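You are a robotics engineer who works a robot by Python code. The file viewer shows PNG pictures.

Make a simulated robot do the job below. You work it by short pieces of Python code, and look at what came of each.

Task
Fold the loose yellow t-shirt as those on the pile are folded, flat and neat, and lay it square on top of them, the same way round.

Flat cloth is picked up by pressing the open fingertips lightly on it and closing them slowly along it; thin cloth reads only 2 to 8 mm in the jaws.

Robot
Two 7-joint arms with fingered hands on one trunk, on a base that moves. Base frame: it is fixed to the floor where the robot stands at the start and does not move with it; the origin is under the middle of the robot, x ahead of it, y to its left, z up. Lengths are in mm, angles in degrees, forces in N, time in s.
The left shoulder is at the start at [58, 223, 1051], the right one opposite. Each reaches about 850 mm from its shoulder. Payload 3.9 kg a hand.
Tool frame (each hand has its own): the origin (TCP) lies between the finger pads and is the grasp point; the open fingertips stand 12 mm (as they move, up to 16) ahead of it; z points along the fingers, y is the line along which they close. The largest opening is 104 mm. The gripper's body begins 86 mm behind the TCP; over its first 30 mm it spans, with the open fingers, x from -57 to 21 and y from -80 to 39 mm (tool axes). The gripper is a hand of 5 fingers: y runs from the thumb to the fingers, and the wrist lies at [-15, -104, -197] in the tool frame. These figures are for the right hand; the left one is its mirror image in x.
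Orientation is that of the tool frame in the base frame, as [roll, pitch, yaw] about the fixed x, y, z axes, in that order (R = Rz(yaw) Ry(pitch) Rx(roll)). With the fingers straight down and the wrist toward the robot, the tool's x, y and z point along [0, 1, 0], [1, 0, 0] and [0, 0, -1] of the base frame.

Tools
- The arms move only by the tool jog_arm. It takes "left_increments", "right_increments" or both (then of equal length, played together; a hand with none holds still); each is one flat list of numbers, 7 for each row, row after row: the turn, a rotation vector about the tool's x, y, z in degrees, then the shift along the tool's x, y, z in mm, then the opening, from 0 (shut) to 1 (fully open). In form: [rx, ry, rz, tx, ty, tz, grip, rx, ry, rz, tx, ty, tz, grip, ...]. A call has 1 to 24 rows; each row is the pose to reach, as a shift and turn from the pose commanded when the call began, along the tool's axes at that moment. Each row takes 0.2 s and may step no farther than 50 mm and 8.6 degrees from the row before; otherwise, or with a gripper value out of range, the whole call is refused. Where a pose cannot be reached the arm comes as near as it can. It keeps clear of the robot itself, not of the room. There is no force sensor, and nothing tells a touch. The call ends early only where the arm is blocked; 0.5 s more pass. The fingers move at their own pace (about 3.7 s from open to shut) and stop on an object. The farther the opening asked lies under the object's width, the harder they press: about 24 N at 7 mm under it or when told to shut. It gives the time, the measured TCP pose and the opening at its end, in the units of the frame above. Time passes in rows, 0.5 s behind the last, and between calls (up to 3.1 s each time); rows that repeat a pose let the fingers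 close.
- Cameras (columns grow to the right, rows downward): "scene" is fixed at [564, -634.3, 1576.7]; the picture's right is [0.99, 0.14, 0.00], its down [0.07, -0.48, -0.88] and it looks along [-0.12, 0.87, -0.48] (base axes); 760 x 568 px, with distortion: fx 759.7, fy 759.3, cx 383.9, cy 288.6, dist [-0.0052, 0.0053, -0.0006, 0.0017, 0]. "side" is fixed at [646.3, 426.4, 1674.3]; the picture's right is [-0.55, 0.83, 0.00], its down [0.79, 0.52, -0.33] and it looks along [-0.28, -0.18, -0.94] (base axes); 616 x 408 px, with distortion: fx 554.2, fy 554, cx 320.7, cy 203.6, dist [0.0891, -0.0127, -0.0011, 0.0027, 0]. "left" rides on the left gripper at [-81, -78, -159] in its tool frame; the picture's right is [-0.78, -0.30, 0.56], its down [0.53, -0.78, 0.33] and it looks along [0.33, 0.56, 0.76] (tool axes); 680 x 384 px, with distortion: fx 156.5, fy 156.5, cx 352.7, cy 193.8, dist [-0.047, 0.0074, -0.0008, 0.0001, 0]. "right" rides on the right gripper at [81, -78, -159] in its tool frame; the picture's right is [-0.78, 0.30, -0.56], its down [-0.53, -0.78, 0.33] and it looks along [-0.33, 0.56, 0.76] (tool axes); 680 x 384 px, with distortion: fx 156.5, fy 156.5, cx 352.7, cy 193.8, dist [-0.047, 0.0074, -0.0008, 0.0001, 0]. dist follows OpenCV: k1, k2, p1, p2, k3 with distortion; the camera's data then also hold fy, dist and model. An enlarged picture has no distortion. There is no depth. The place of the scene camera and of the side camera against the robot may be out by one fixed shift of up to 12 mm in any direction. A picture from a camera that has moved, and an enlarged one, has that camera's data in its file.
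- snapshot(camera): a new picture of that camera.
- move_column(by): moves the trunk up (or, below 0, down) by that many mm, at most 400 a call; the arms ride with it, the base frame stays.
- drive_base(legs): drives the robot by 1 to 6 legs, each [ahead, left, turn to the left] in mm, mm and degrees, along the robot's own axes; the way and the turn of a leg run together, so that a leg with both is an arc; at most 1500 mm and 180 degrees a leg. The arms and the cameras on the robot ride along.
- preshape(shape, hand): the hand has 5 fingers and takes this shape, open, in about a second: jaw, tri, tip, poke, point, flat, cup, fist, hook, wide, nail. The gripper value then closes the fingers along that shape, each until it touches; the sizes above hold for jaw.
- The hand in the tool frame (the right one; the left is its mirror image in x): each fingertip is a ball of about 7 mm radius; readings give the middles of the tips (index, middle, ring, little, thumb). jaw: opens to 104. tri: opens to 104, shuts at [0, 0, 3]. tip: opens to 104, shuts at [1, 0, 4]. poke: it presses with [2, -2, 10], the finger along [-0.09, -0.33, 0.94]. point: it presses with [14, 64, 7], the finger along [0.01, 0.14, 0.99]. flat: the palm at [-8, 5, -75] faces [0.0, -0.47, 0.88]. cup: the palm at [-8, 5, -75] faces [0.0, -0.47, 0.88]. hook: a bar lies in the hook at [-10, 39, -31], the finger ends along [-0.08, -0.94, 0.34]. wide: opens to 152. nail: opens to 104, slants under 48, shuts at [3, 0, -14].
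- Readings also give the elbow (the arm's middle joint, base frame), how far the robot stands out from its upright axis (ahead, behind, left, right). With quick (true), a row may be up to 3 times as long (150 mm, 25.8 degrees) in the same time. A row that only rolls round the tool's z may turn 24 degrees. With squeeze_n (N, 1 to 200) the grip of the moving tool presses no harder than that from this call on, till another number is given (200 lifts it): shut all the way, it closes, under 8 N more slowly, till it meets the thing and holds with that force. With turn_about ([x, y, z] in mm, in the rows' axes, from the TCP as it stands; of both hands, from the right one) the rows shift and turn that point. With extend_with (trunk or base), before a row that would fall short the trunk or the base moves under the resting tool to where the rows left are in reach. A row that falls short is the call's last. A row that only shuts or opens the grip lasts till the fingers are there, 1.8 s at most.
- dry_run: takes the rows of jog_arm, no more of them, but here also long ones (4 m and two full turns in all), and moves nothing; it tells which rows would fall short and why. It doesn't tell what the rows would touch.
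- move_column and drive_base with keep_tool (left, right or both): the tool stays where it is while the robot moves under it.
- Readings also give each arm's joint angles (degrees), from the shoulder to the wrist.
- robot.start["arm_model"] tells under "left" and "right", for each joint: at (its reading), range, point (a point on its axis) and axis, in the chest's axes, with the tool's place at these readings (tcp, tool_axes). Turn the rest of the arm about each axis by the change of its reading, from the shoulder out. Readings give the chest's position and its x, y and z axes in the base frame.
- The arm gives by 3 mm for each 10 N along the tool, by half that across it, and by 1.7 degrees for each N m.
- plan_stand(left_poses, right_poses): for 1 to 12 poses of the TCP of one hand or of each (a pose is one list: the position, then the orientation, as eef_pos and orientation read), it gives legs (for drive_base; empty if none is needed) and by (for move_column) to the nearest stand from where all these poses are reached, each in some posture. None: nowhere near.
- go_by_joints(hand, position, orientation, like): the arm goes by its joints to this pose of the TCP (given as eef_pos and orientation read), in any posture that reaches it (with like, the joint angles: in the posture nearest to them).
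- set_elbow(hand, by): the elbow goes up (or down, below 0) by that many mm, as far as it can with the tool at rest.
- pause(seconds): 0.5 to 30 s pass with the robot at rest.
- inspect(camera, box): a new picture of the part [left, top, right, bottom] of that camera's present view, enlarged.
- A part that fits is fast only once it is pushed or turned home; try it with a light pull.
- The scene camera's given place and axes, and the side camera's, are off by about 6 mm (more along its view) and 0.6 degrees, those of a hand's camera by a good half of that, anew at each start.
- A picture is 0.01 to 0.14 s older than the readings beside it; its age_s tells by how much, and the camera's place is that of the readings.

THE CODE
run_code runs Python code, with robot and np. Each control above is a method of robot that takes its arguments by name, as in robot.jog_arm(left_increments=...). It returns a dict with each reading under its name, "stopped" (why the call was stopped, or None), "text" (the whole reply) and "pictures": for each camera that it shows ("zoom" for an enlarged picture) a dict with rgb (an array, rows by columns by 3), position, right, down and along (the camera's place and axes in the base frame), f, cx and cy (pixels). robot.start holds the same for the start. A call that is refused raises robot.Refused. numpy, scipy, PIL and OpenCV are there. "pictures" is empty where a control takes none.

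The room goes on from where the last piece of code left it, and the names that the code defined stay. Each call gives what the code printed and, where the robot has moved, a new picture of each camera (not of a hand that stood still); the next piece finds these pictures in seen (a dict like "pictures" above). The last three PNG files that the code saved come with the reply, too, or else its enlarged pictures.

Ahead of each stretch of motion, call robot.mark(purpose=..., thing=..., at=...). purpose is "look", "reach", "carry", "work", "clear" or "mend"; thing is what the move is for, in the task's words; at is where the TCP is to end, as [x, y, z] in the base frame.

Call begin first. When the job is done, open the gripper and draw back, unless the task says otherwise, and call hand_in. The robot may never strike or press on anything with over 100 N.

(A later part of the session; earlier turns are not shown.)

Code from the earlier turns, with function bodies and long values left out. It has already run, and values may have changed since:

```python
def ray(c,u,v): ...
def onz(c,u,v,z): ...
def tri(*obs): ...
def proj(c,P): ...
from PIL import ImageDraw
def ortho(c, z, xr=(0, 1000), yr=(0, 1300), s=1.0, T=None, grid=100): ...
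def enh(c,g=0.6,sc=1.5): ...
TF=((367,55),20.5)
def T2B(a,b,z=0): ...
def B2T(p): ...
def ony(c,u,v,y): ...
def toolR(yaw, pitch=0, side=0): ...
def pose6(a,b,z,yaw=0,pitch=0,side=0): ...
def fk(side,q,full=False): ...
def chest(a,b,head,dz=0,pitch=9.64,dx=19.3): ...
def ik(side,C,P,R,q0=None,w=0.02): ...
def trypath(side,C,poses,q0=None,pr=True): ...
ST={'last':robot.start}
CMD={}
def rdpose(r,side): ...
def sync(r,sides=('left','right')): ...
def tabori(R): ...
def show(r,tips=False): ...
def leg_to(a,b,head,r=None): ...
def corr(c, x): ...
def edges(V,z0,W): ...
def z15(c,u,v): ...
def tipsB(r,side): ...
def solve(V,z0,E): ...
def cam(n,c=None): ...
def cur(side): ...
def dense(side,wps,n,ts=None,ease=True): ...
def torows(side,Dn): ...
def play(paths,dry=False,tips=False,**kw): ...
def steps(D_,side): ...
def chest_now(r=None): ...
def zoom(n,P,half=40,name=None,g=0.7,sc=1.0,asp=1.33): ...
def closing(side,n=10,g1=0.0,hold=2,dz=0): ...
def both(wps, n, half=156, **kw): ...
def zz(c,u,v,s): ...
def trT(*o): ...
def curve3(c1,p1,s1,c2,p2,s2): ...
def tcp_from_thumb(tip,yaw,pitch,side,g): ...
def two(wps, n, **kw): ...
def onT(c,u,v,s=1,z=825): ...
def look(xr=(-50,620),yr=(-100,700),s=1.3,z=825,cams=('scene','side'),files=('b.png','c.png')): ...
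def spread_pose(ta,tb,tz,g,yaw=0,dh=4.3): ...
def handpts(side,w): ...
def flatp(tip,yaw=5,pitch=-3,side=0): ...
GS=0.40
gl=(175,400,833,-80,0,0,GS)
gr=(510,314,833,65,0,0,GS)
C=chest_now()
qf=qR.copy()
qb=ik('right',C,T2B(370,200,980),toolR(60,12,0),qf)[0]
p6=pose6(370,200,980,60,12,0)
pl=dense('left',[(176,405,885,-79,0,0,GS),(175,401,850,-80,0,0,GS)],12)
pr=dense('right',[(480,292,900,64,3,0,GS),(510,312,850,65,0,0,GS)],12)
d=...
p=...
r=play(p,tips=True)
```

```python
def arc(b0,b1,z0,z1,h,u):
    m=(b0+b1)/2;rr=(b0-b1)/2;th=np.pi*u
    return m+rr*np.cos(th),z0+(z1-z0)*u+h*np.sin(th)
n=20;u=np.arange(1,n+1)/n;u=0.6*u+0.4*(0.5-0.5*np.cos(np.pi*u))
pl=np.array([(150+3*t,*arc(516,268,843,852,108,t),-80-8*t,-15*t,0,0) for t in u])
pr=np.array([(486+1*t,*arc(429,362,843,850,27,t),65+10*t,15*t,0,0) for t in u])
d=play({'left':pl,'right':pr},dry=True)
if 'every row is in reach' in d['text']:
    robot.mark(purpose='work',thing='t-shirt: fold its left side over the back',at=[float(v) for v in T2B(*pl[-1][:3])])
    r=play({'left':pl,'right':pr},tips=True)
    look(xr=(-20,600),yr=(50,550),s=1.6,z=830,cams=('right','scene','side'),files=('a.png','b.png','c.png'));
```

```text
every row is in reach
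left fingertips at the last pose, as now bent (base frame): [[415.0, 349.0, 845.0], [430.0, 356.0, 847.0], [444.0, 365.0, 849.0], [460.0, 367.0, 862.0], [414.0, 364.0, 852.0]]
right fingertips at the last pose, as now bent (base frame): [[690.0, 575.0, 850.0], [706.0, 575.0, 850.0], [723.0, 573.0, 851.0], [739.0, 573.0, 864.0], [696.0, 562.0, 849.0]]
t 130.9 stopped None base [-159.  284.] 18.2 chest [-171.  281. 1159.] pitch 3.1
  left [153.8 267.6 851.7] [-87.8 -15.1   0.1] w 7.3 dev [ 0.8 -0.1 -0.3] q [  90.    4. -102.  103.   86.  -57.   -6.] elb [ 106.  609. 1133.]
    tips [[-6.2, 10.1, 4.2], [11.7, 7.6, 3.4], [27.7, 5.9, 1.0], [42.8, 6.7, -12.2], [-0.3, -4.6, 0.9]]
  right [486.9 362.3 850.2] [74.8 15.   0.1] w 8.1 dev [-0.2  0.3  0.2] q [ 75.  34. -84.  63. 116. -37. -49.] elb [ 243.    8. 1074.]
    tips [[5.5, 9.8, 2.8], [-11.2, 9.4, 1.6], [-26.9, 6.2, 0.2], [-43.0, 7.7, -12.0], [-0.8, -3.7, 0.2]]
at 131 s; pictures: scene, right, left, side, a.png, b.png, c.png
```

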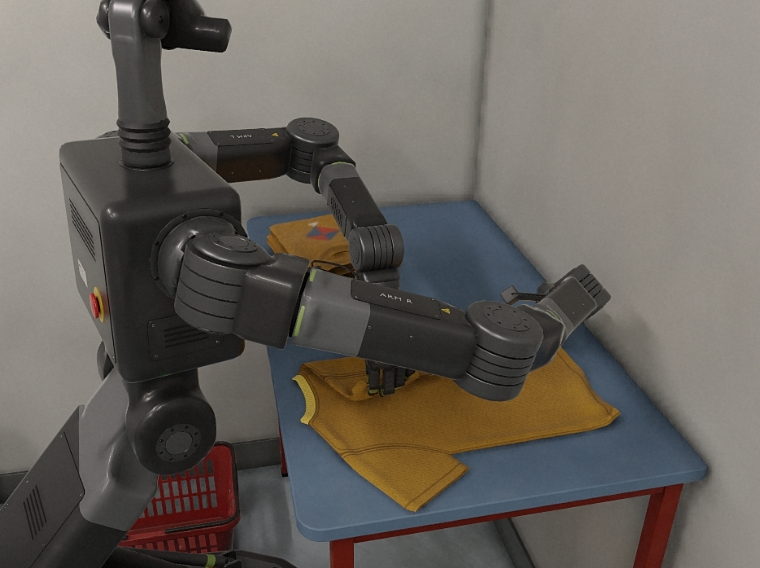

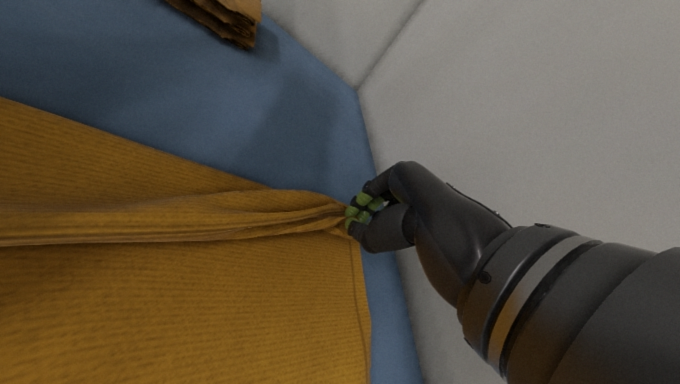

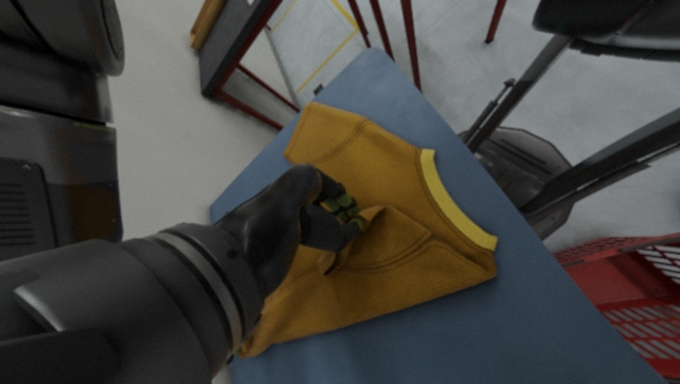

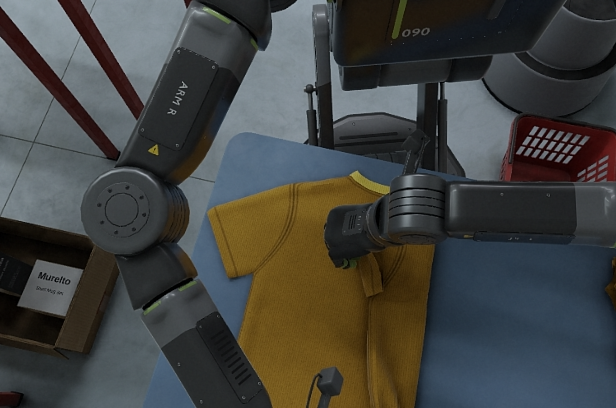

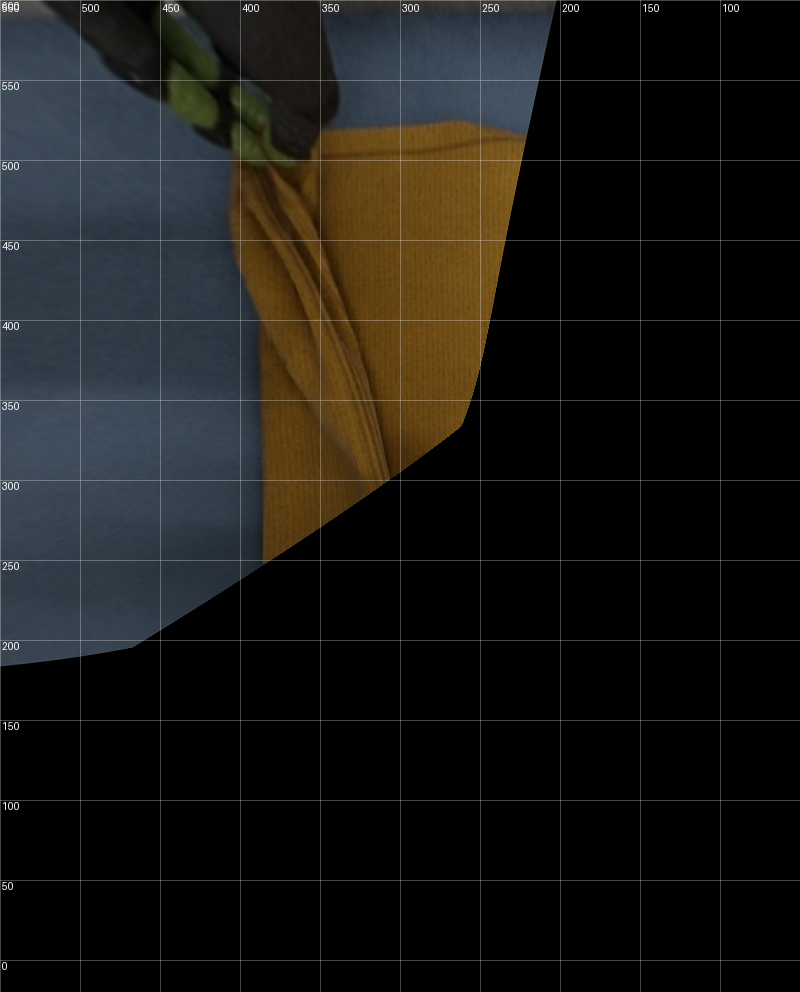

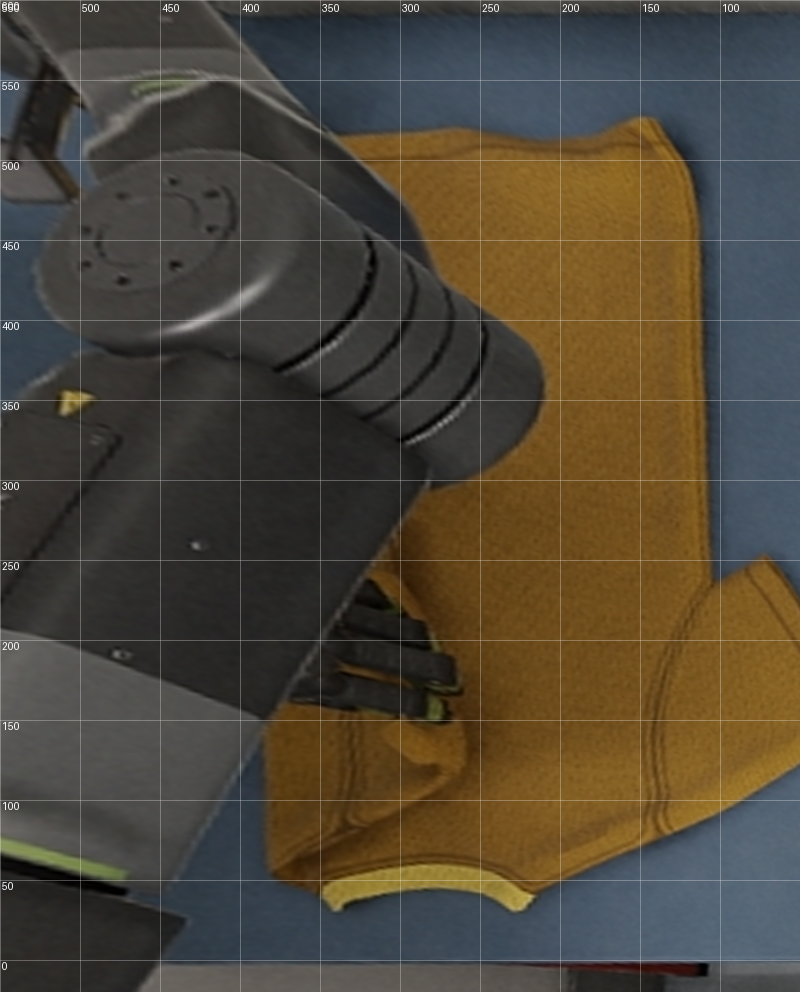

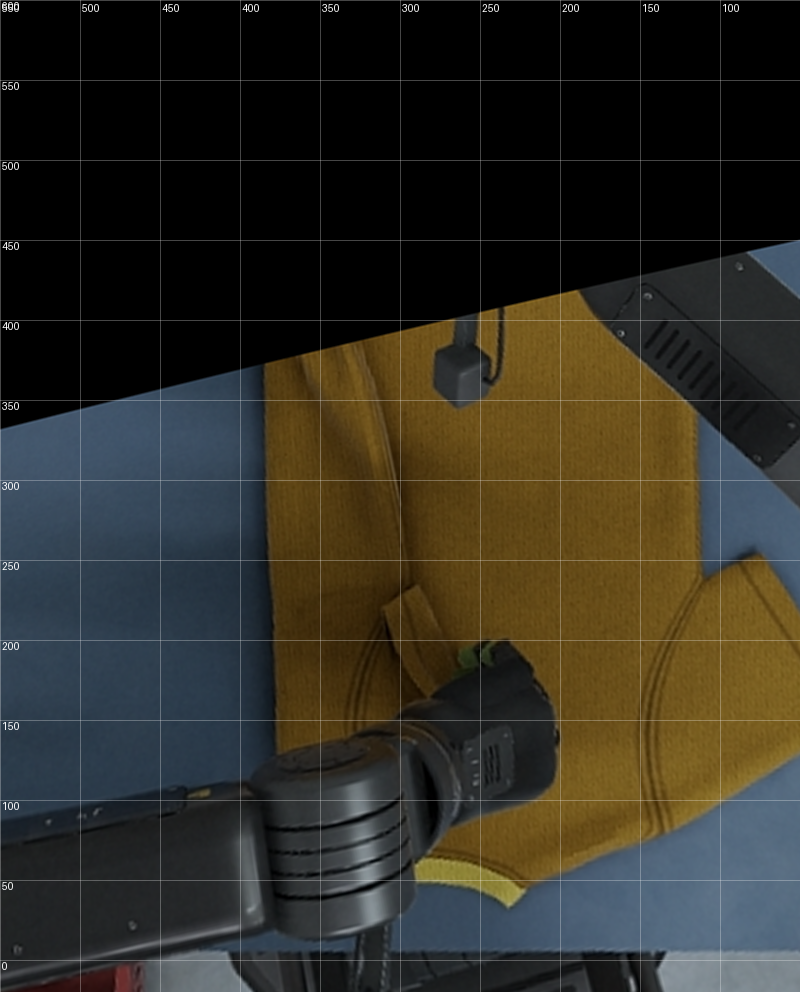

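```python
robot.mark(purpose='clear',thing='left side of the t-shirt',at=[float(v) for v in T2B(160,250,930)])
pl=dense('left',[(153,274,851,-88,-10,0,0.02),(153,272,854,-88,-3,0,0.4),(154,262,875,-88,0,0,0.65),(160,250,930,-85,0,0,0.7)],16,ts=[2,8,12,16],ease=False)
pr=dense('right',[(487,364,849,75,12,0,0.02),(487,362,852,75,8,0,0.4),(486,350,875,75,5,0,0.65),(475,335,930,70,0,0,0.7)],16,ts=[2,8,12,16],ease=False)
r=play({'left':pl,'right':pr})
look(xr=(-20,600),yr=(50,550),s=1.6,z=830,cams=('right','left','side'),files=('a.png','b.png','c.png'));
```

```text
t 134.9 stopped None base [-159.  284.] 18.2 chest [-170.  281. 1159.] pitch 3.1
  left [161.  250.1 929.7] [-84.8  -0.2   0. ] w 72.2 dev [ 0.9  0.4 -0.3] q [ 91.  11. -93. 109.  91. -51.  -7.] elb [  90.  649. 1144.]
  right [475.7 335.  930.1] [70.  -0.  -0.2] w 74.2 dev [0.7 0.3 0.1] q [ 93.  36. -96.  70. 106. -49. -23.] elb [ 254.    4. 1158.]
at 135 s; pictures: scene, right, left, side, a.png, b.png, c.png
```

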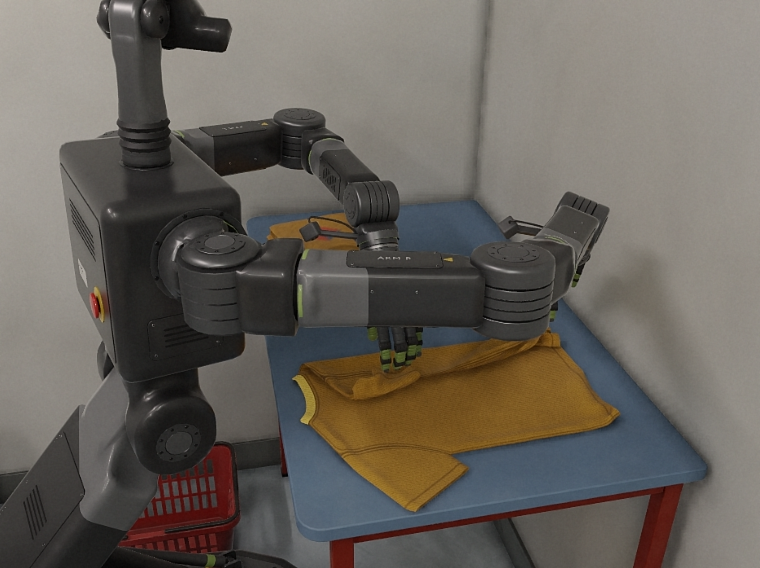

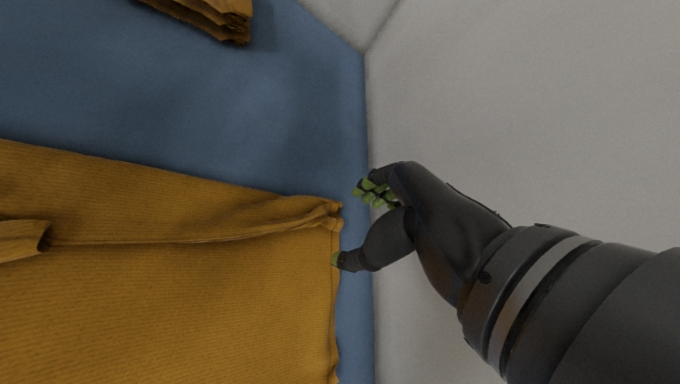

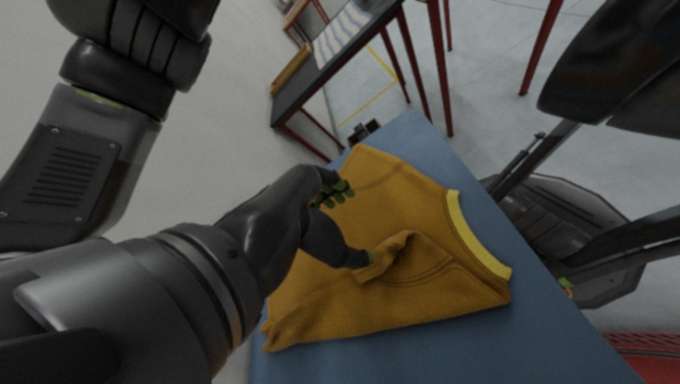

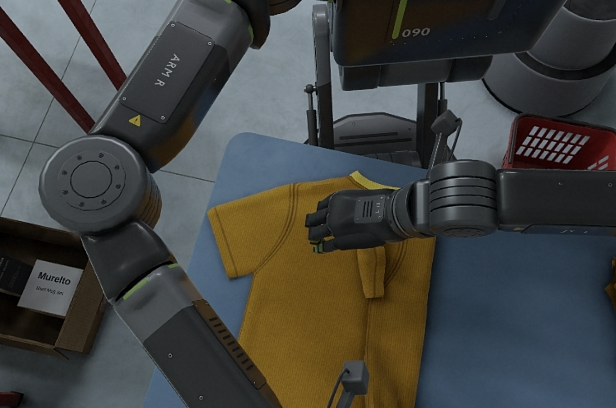

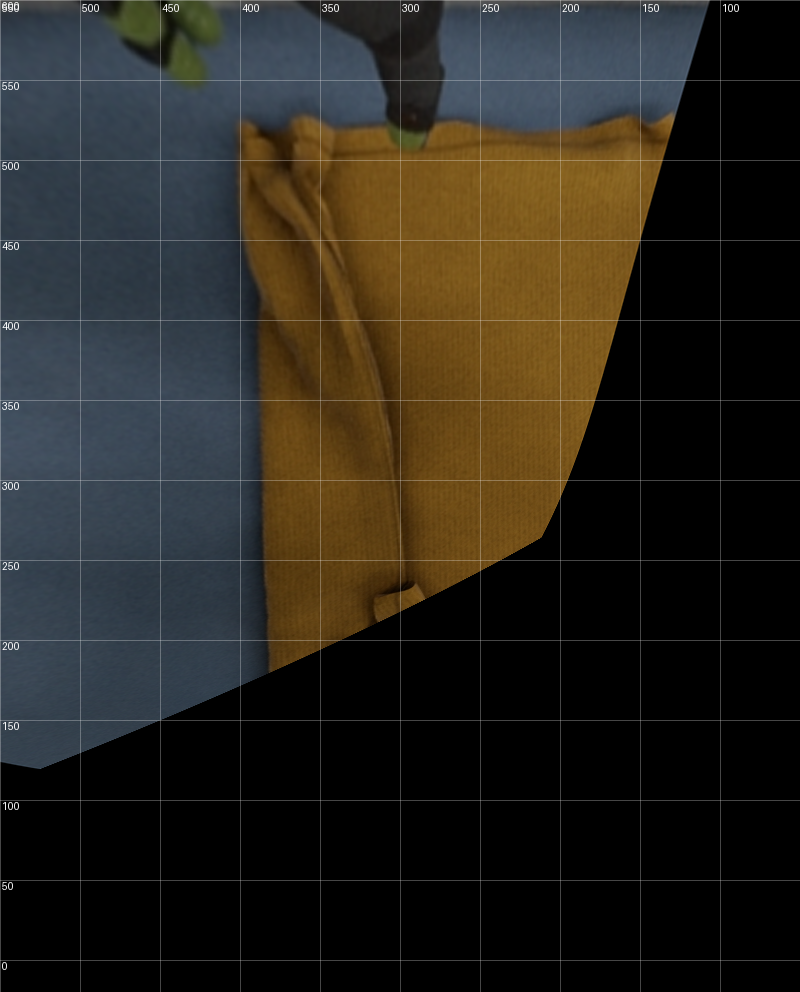

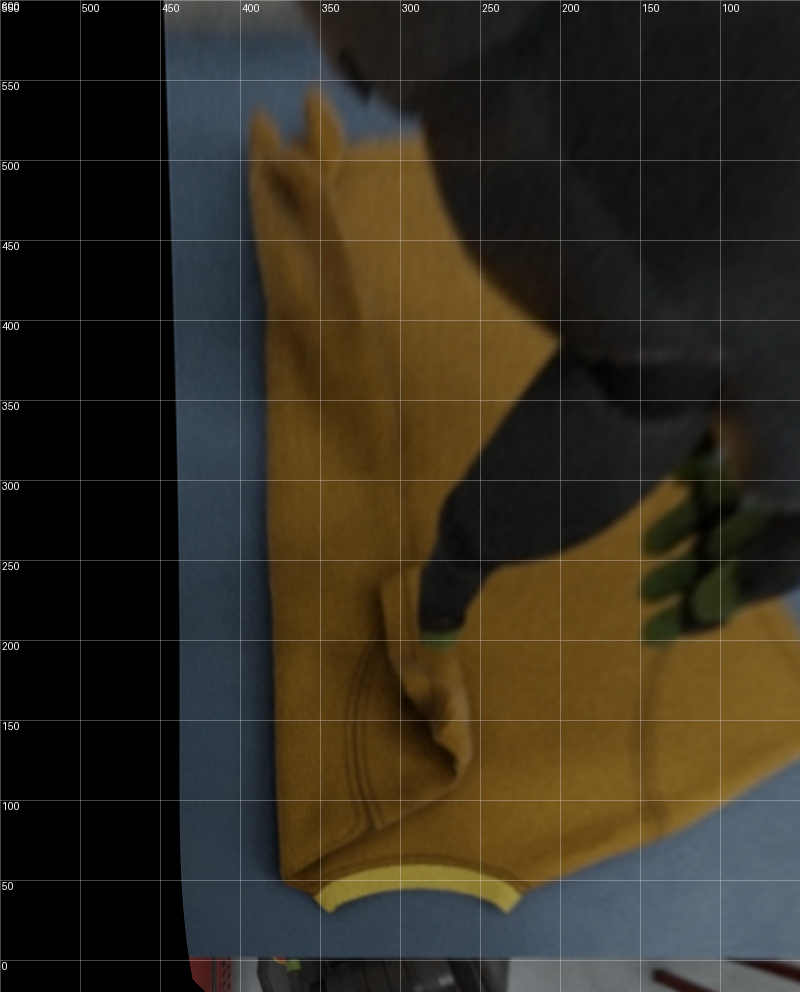

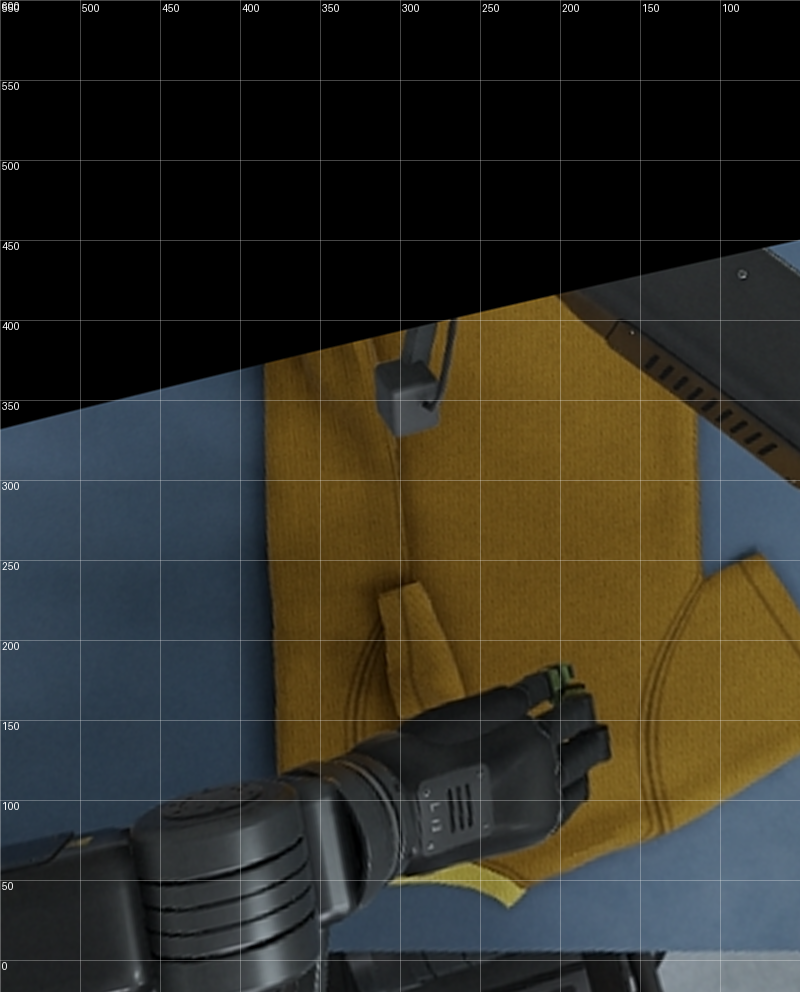

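```python
ZA=zoom('scene',T2B(170,300,835),45,'a.png',0.6,1.3);ZB=zoom('scene',T2B(480,360,835),35,'b.png',0.6,1.3);ZC=zoom('right',T2B(460,350,835),50,'c.png',0.6,1.5)
```

```text
at 135 s; pictures: a.png, b.png, c.png
```

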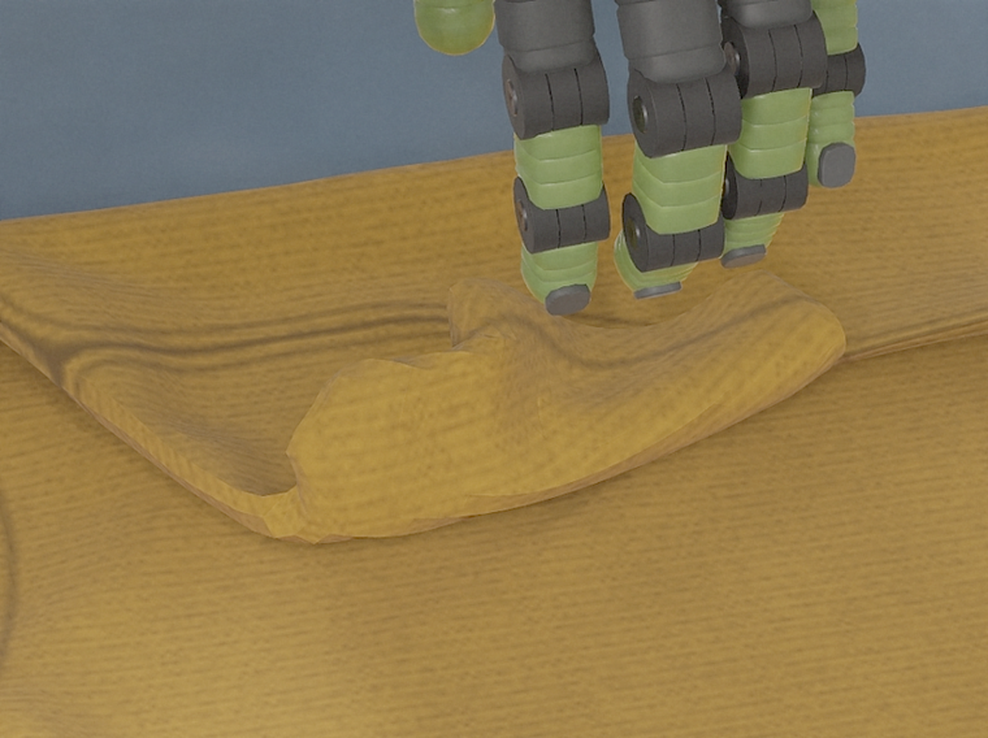

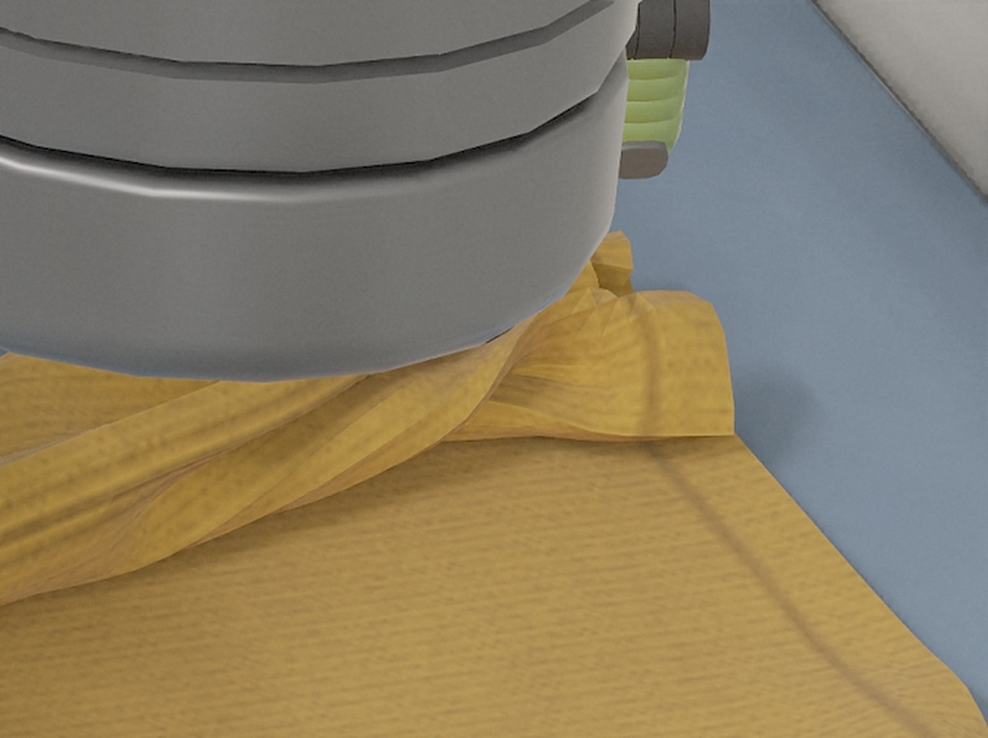

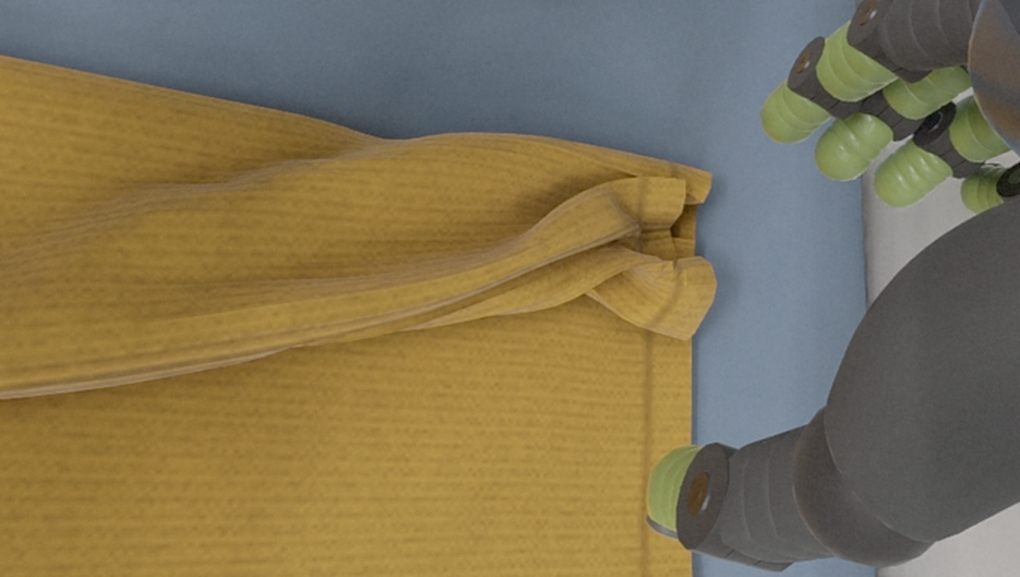

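```python
ZD=zoom('left',T2B(170,290,835),55,'a.png',0.55,1.5);ZE=zoom('side',T2B(190,300,835),45,'b.png',0.55,1.5);ZF=zoom('left',T2B(480,360,835),35,'c.png',0.55,1.3)
```

```text
at 135 s; pictures: a.png, b.png, c.png
```

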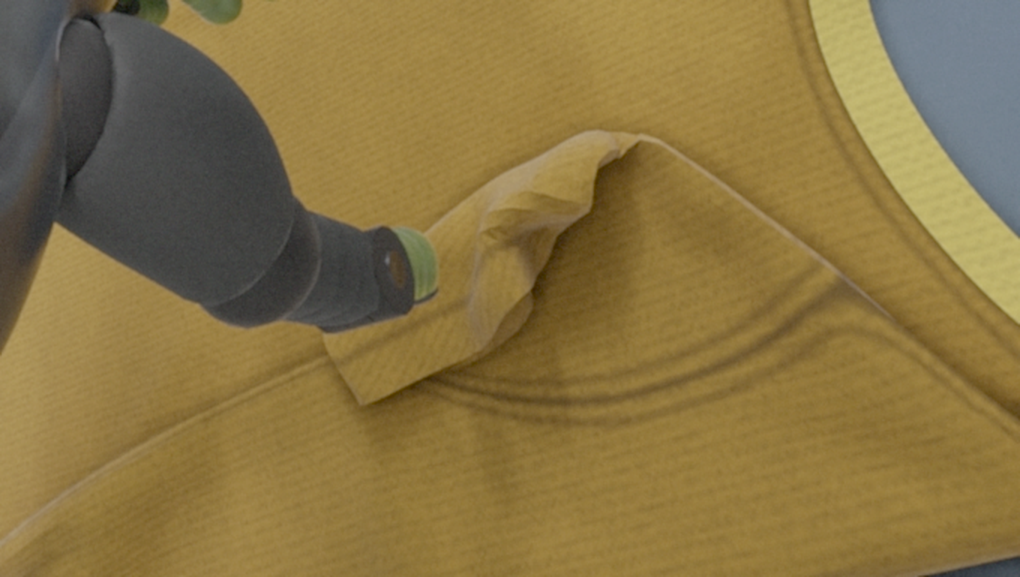

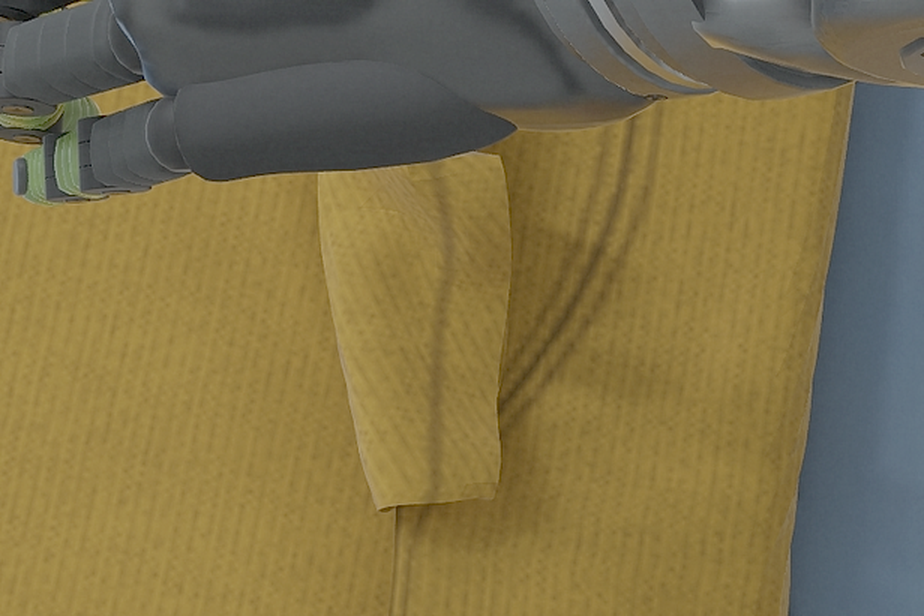

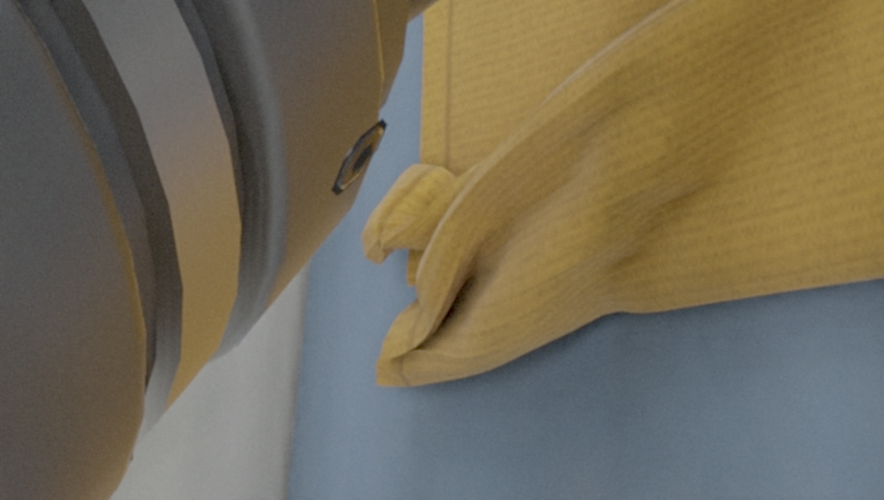

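```python
print('seam');curve3(ZB,[(0,535),(100,495),(200,452),(300,408),(365,378)],1.3,ZC,[(0,392),(150,368),(300,338),(450,293),(550,258),(620,235),(640,232)],1.5)
print('inner loop base',trT(zz(ZB,733,434,1.3),zz(ZC,686,339,1.5)),'top',trT(zz(ZB,715,305,1.3),zz(ZC,716,272,1.5)),trT(zz(ZB,650,295,1.3),zz(ZC,680,260,1.5)))
print('outer',trT(zz(ZB,624,233,1.3),zz(ZC,711,175,1.5)),trT(zz(ZB,624,233,1.3),zz(ZC,686,179,1.5)),trT(zz(ZF,377,385,1.3),zz(ZC,711,173,1.5)),trT(zz(ZF,390,320,1.3),zz(ZC,686,205,1.5)))
print('ridge end',trT(zz(ZF,418,290,1.3),zz(ZC,638,228,1.5)))
print('sleeve lower corner',trT(zz(ZA,768,272,1.3),zz(ZE,495,498,1.5)),trT(zz(ZD,363,405,1.5),zz(ZE,495,498,1.5)))
print('sleeve tip',trT(zz(ZA,460,282,1.3),zz(ZD,478,352,1.5)),trT(zz(ZA,460,282,1.3),zz(ZE,502,157,1.5)))
print('sleeve crest',trT(zz(ZA,370,360,1.3),zz(ZD,590,208,1.5)),'fold start',trT(zz(ZA,265,497,1.3),zz(ZD,640,138,1.5)))
print(B2T(ZC['position']),B2T(ZF['position']))
```

```text
seam
(0, 535) [372. 316. 846.] [0.1, 0.1]
(100, 495) [392. 322. 846.] [0.1, 0.1]
(200, 452) [412. 330. 847.] [0.1, 0.1]
(300, 408) [434. 340. 846.] [0.1, 0.1]
(365, 378) [449. 348. 845.] [0.1, 0.1]
inner loop base (array([516. , 340.9, 830.6]), [1.7, 1.7]) top (array([519.4, 361. , 843.5]), [1.1, 1.1]) (array([506.2, 362.1, 845.8]), [0.3, 0.3])
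outer (array([519.7, 397.2, 836.1]), [1.5, 1.5]) (array([513.5, 392.9, 837.8]), [2.5, 2.5]) (array([520.9, 395.6, 835.2]), [2.6, 2.6]) (array([509.3, 379.6, 839.2]), [3.5, 3.5])
ridge end (array([493.6, 371. , 838.2]), [1.3, 1.3])
sleeve lower corner (array([230.9, 313.9, 842.3]), [0.9, 0.9]) (array([230.7, 313.4, 837.3]), [0.5, 0.5])
sleeve tip (array([169.6, 308.3, 856.4]), [6.4, 6.4]) (array([161.2, 299.1, 860.5]), [0.8, 0.8])
sleeve crest (array([135.6, 282.2, 854.9]), [4.6, 4.6]) fold start (array([114.2, 265.8, 838. ]), [1.6, 1.6])
[ 375.55197021  290.24225414 1086.43581566] [  72.07076763  319.90228978 1091.07109874]
at 135 s; pictures: none, as the robot has not moved
```

```python
def tipp(side,off,tip,yaw,pitch,sd,g):
    off=np.array(off,float)*[1 if side=='right' else -1,1,1];R=toolR(yaw,pitch,sd)
    return list(B2T(T2B(*tip)-R@off))+[yaw,pitch,sd,g]
FL=(-11,103.6,-17.9);JF=(-11,59,4)
lf=lambda t,yaw=-85:tipp('left',FL,t,yaw,-3,0,1.0)
rj=lambda t:tipp('right',JF,t,70,-15,0,1.0)
robot.mark(purpose='work',thing='t-shirt: smooth the folded left side',at=[float(v) for v in T2B(*lf((183,190,836))[:3])])
r=robot.preshape(shape='flat',hand='left');CMD['left'][2]=1.0
pl=dense('left',[lf((183,290,905)),lf((184,338,870)),lf((184,336,839))],12)
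pr=dense('right',[rj((500,392,875)),rj((502,392,840))],12)
sl=np.array([lf((184,b,z)) for b,z in zip(np.linspace(336,185,19)[1:],np.linspace(838,835.5,18))])
sr=np.array([rj((502,b,z)) for b,z in zip(np.linspace(392,292,19)[1:],np.linspace(839,835,18))])
d=play({'left':np.vstack([pl,sl]),'right':np.vstack([pr,sr])},dry=True)
if 'every row is in reach' in d['text']:
    r=play({'left':pl,'right':pr},tips=True)
    r=play({'left':sl[:9],'right':sr[:9]},tips=True)
    ZA=zoom('scene',T2B(170,270,835),50,'a.png',0.6,1.3);ZB=zoom('scene',T2B(480,340,835),35,'b.png',0.6,1.3);ZC=zoom('right',T2B(470,340,835),55,'c.png',0.6,1.5)
```

```text
every row is in reach
left fingertips at the last pose, as now bent (base frame): [[452.0, 291.0, 841.0], [473.0, 296.0, 831.0], [489.0, 312.0, 836.0], [501.0, 338.0, 851.0], [402.0, 312.0, 865.0]]
right fingertips at the last pose, as now bent (base frame): [[718.0, 489.0, 839.0], [735.0, 489.0, 839.0], [751.0, 490.0, 843.0], [767.0, 495.0, 855.0], [725.0, 405.0, 863.0]]
t 139.3 stopped None base [-159.  284.] 18.2 chest [-171.  283. 1159.] pitch 3.1
  left [164.3 438.9 826.3] [-84.9  -2.9  -0.2] w 0.0 dev [ 0.4  0.1 -0.2] q [ 80.  38. -98. 110.  96. -50. -39.] elb [ -14.  765. 1096.]
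    tips [[-12.0, 94.9, -24.5], [9.9, 106.1, -19.2], [33.0, 97.5, -23.2], [54.9, 75.1, -36.1], [-39.4, 57.8, -46.4]]
  right [471.9 343.1 858.5] [ 69.9 -15.   -0. ] w 98.6 dev [-0.5 -0.3 -0.6] q [  90.   23. -102.   55.  104.  -57.  -23.] elb [ 262.   75. 1139.]
    tips [[6.2, 58.1, 3.6], [-11.2, 59.0, 3.9], [-28.1, 60.2, 0.4], [-43.0, 56.6, -18.5], [-0.1, -58.7, 1.7]]
t 142.2 stopped None base [-159.  284.] 18.2 chest [-171.  282. 1160.] pitch 3.0
  left [164.4 363.1 824.4] [-84.9  -2.9  -0.1] w 0.0 dev [ 0.6 -0.2  0. ] q [  80.   27. -100.  109.   88.  -48.  -25.] elb [  33.  721. 1090.]
    tips [[-12.0, 94.9, -24.5], [9.9, 106.1, -19.2], [33.0, 97.5, -23.2], [54.9, 75.1, -36.1], [-39.4, 57.8, -46.4]]
  right [472.4 293.7 856.4] [ 70. -15.   0.] w 98.6 dev [-0.3  0.4  0.1] q [  90.   31. -101.   62.  103.  -57.  -24.] elb [ 258.   32. 1139.]
    tips [[6.2, 58.1, 3.6], [-11.2, 59.0, 3.9], [-28.1, 60.2, 0.4], [-43.0, 56.6, -18.5], [-0.1, -58.7, 1.7]]
at 142 s; pictures: scene, right, left, side, a.png, b.png, c.png
```

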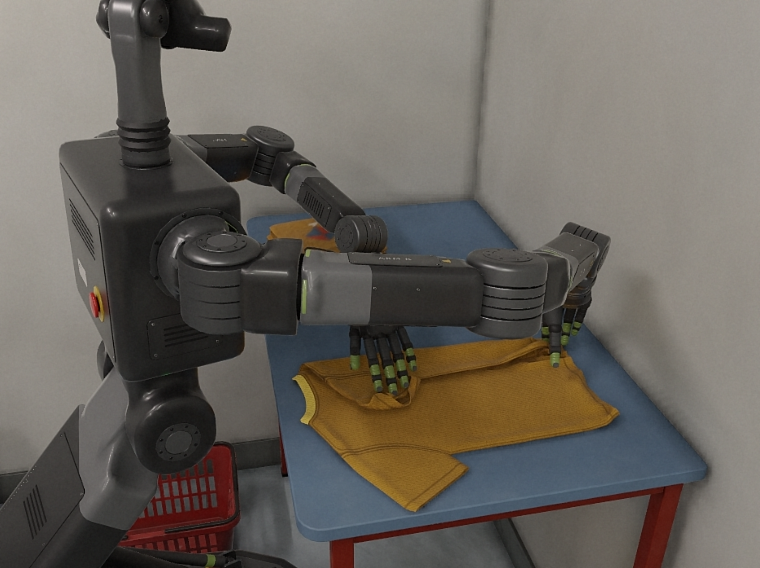

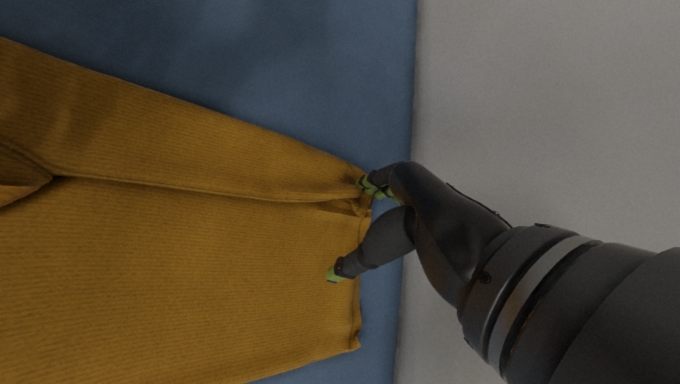

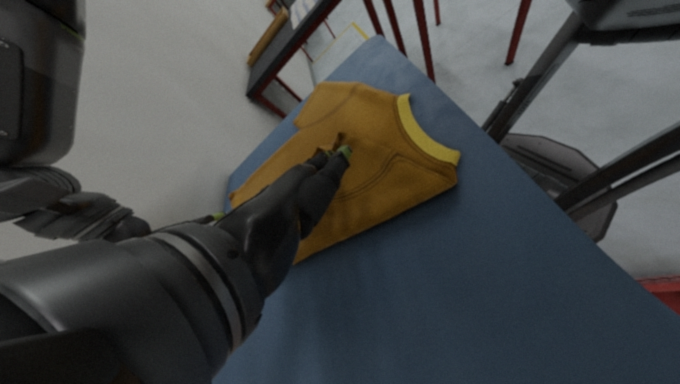

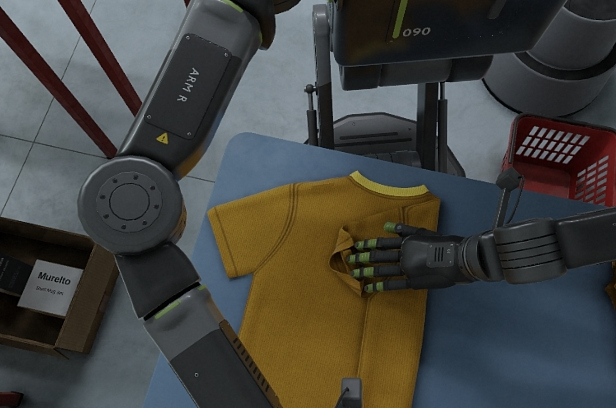

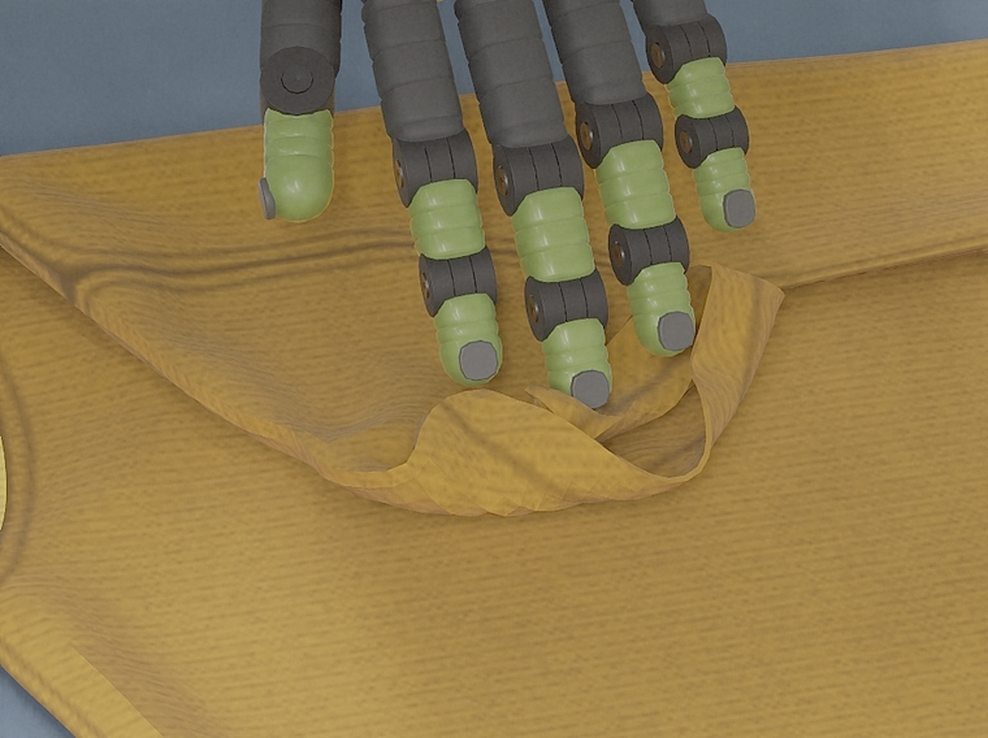

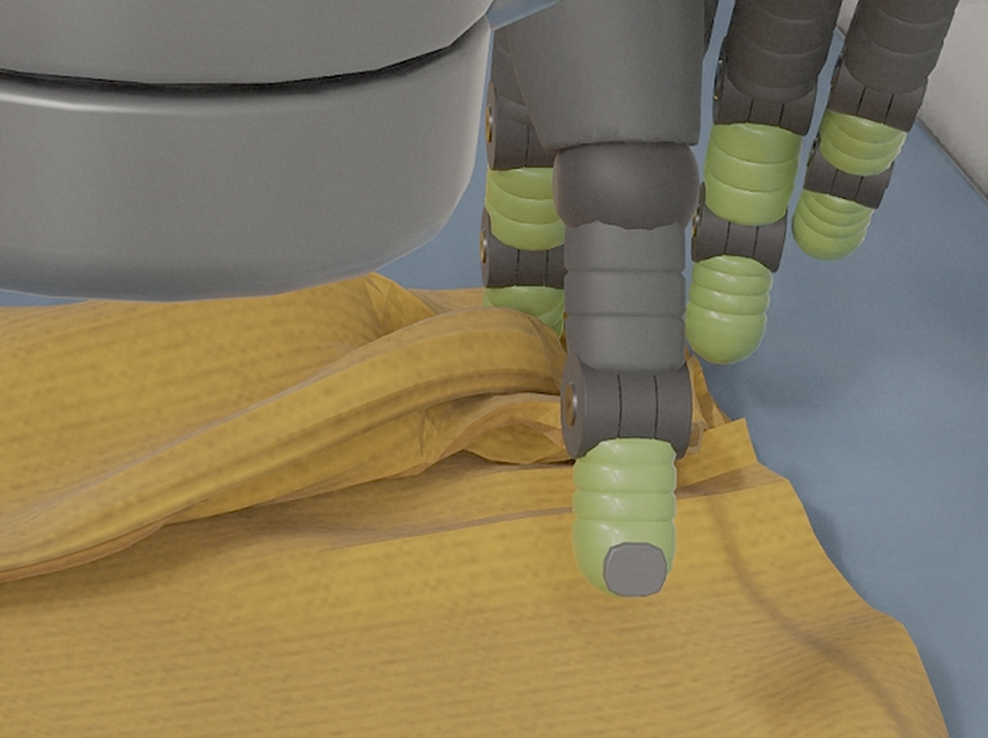

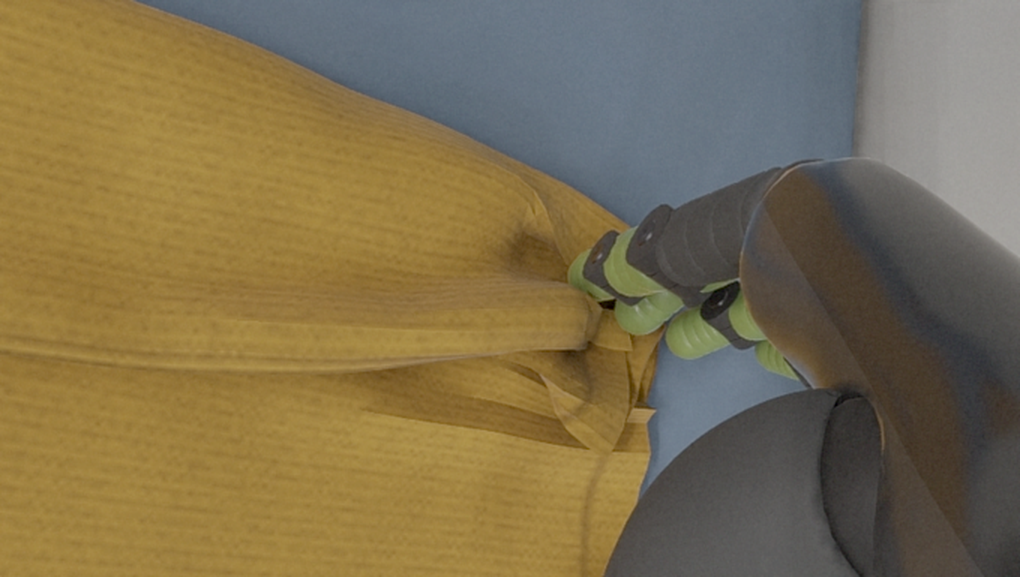

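```python
sr2=dense('right',[rj((502,348,848)),rj((498,360,895))],9)
r=play({'left':sl[9:],'right':sr2},tips=True)
ZA=zoom('scene',T2B(170,240,835),50,'a.png',0.6,1.3);ZB=zoom('scene',T2B(480,340,835),35,'b.png',0.6,1.3);ZC=zoom('right',T2B(470,340,835),50,'c.png',0.6,1.5)
```

```text
t 144.7 stopped None base [-159.  284.] 18.2 chest [-171.  282. 1159.] pitch 3.1
  left [164.5 287.2 823.2] [-84.9  -2.9  -0.1] w 0.0 dev [ 0.8 -0.6  0.2] q [  80.   15. -100.  105.   82.  -48.  -14.] elb [  71.  665. 1079.]
    tips [[-12.0, 94.9, -24.5], [9.9, 106.1, -19.2], [33.0, 97.5, -23.2], [54.9, 75.1, -36.1], [-39.4, 57.8, -46.4]]
  right [468.9 311.  913.9] [ 69.9 -15.   -0. ] w 98.6 dev [ 0.4 -0.1 -0.2] q [  96.   30. -101.   63.  104.  -62.  -21.] elb [ 260.   37. 1169.]
    tips [[6.2, 58.1, 3.6], [-11.2, 59.0, 3.9], [-28.1, 60.2, 0.4], [-43.0, 56.6, -18.5], [-0.1, -58.7, 1.7]]
at 145 s; pictures: scene, right, left, side, a.png, b.png, c.png
```

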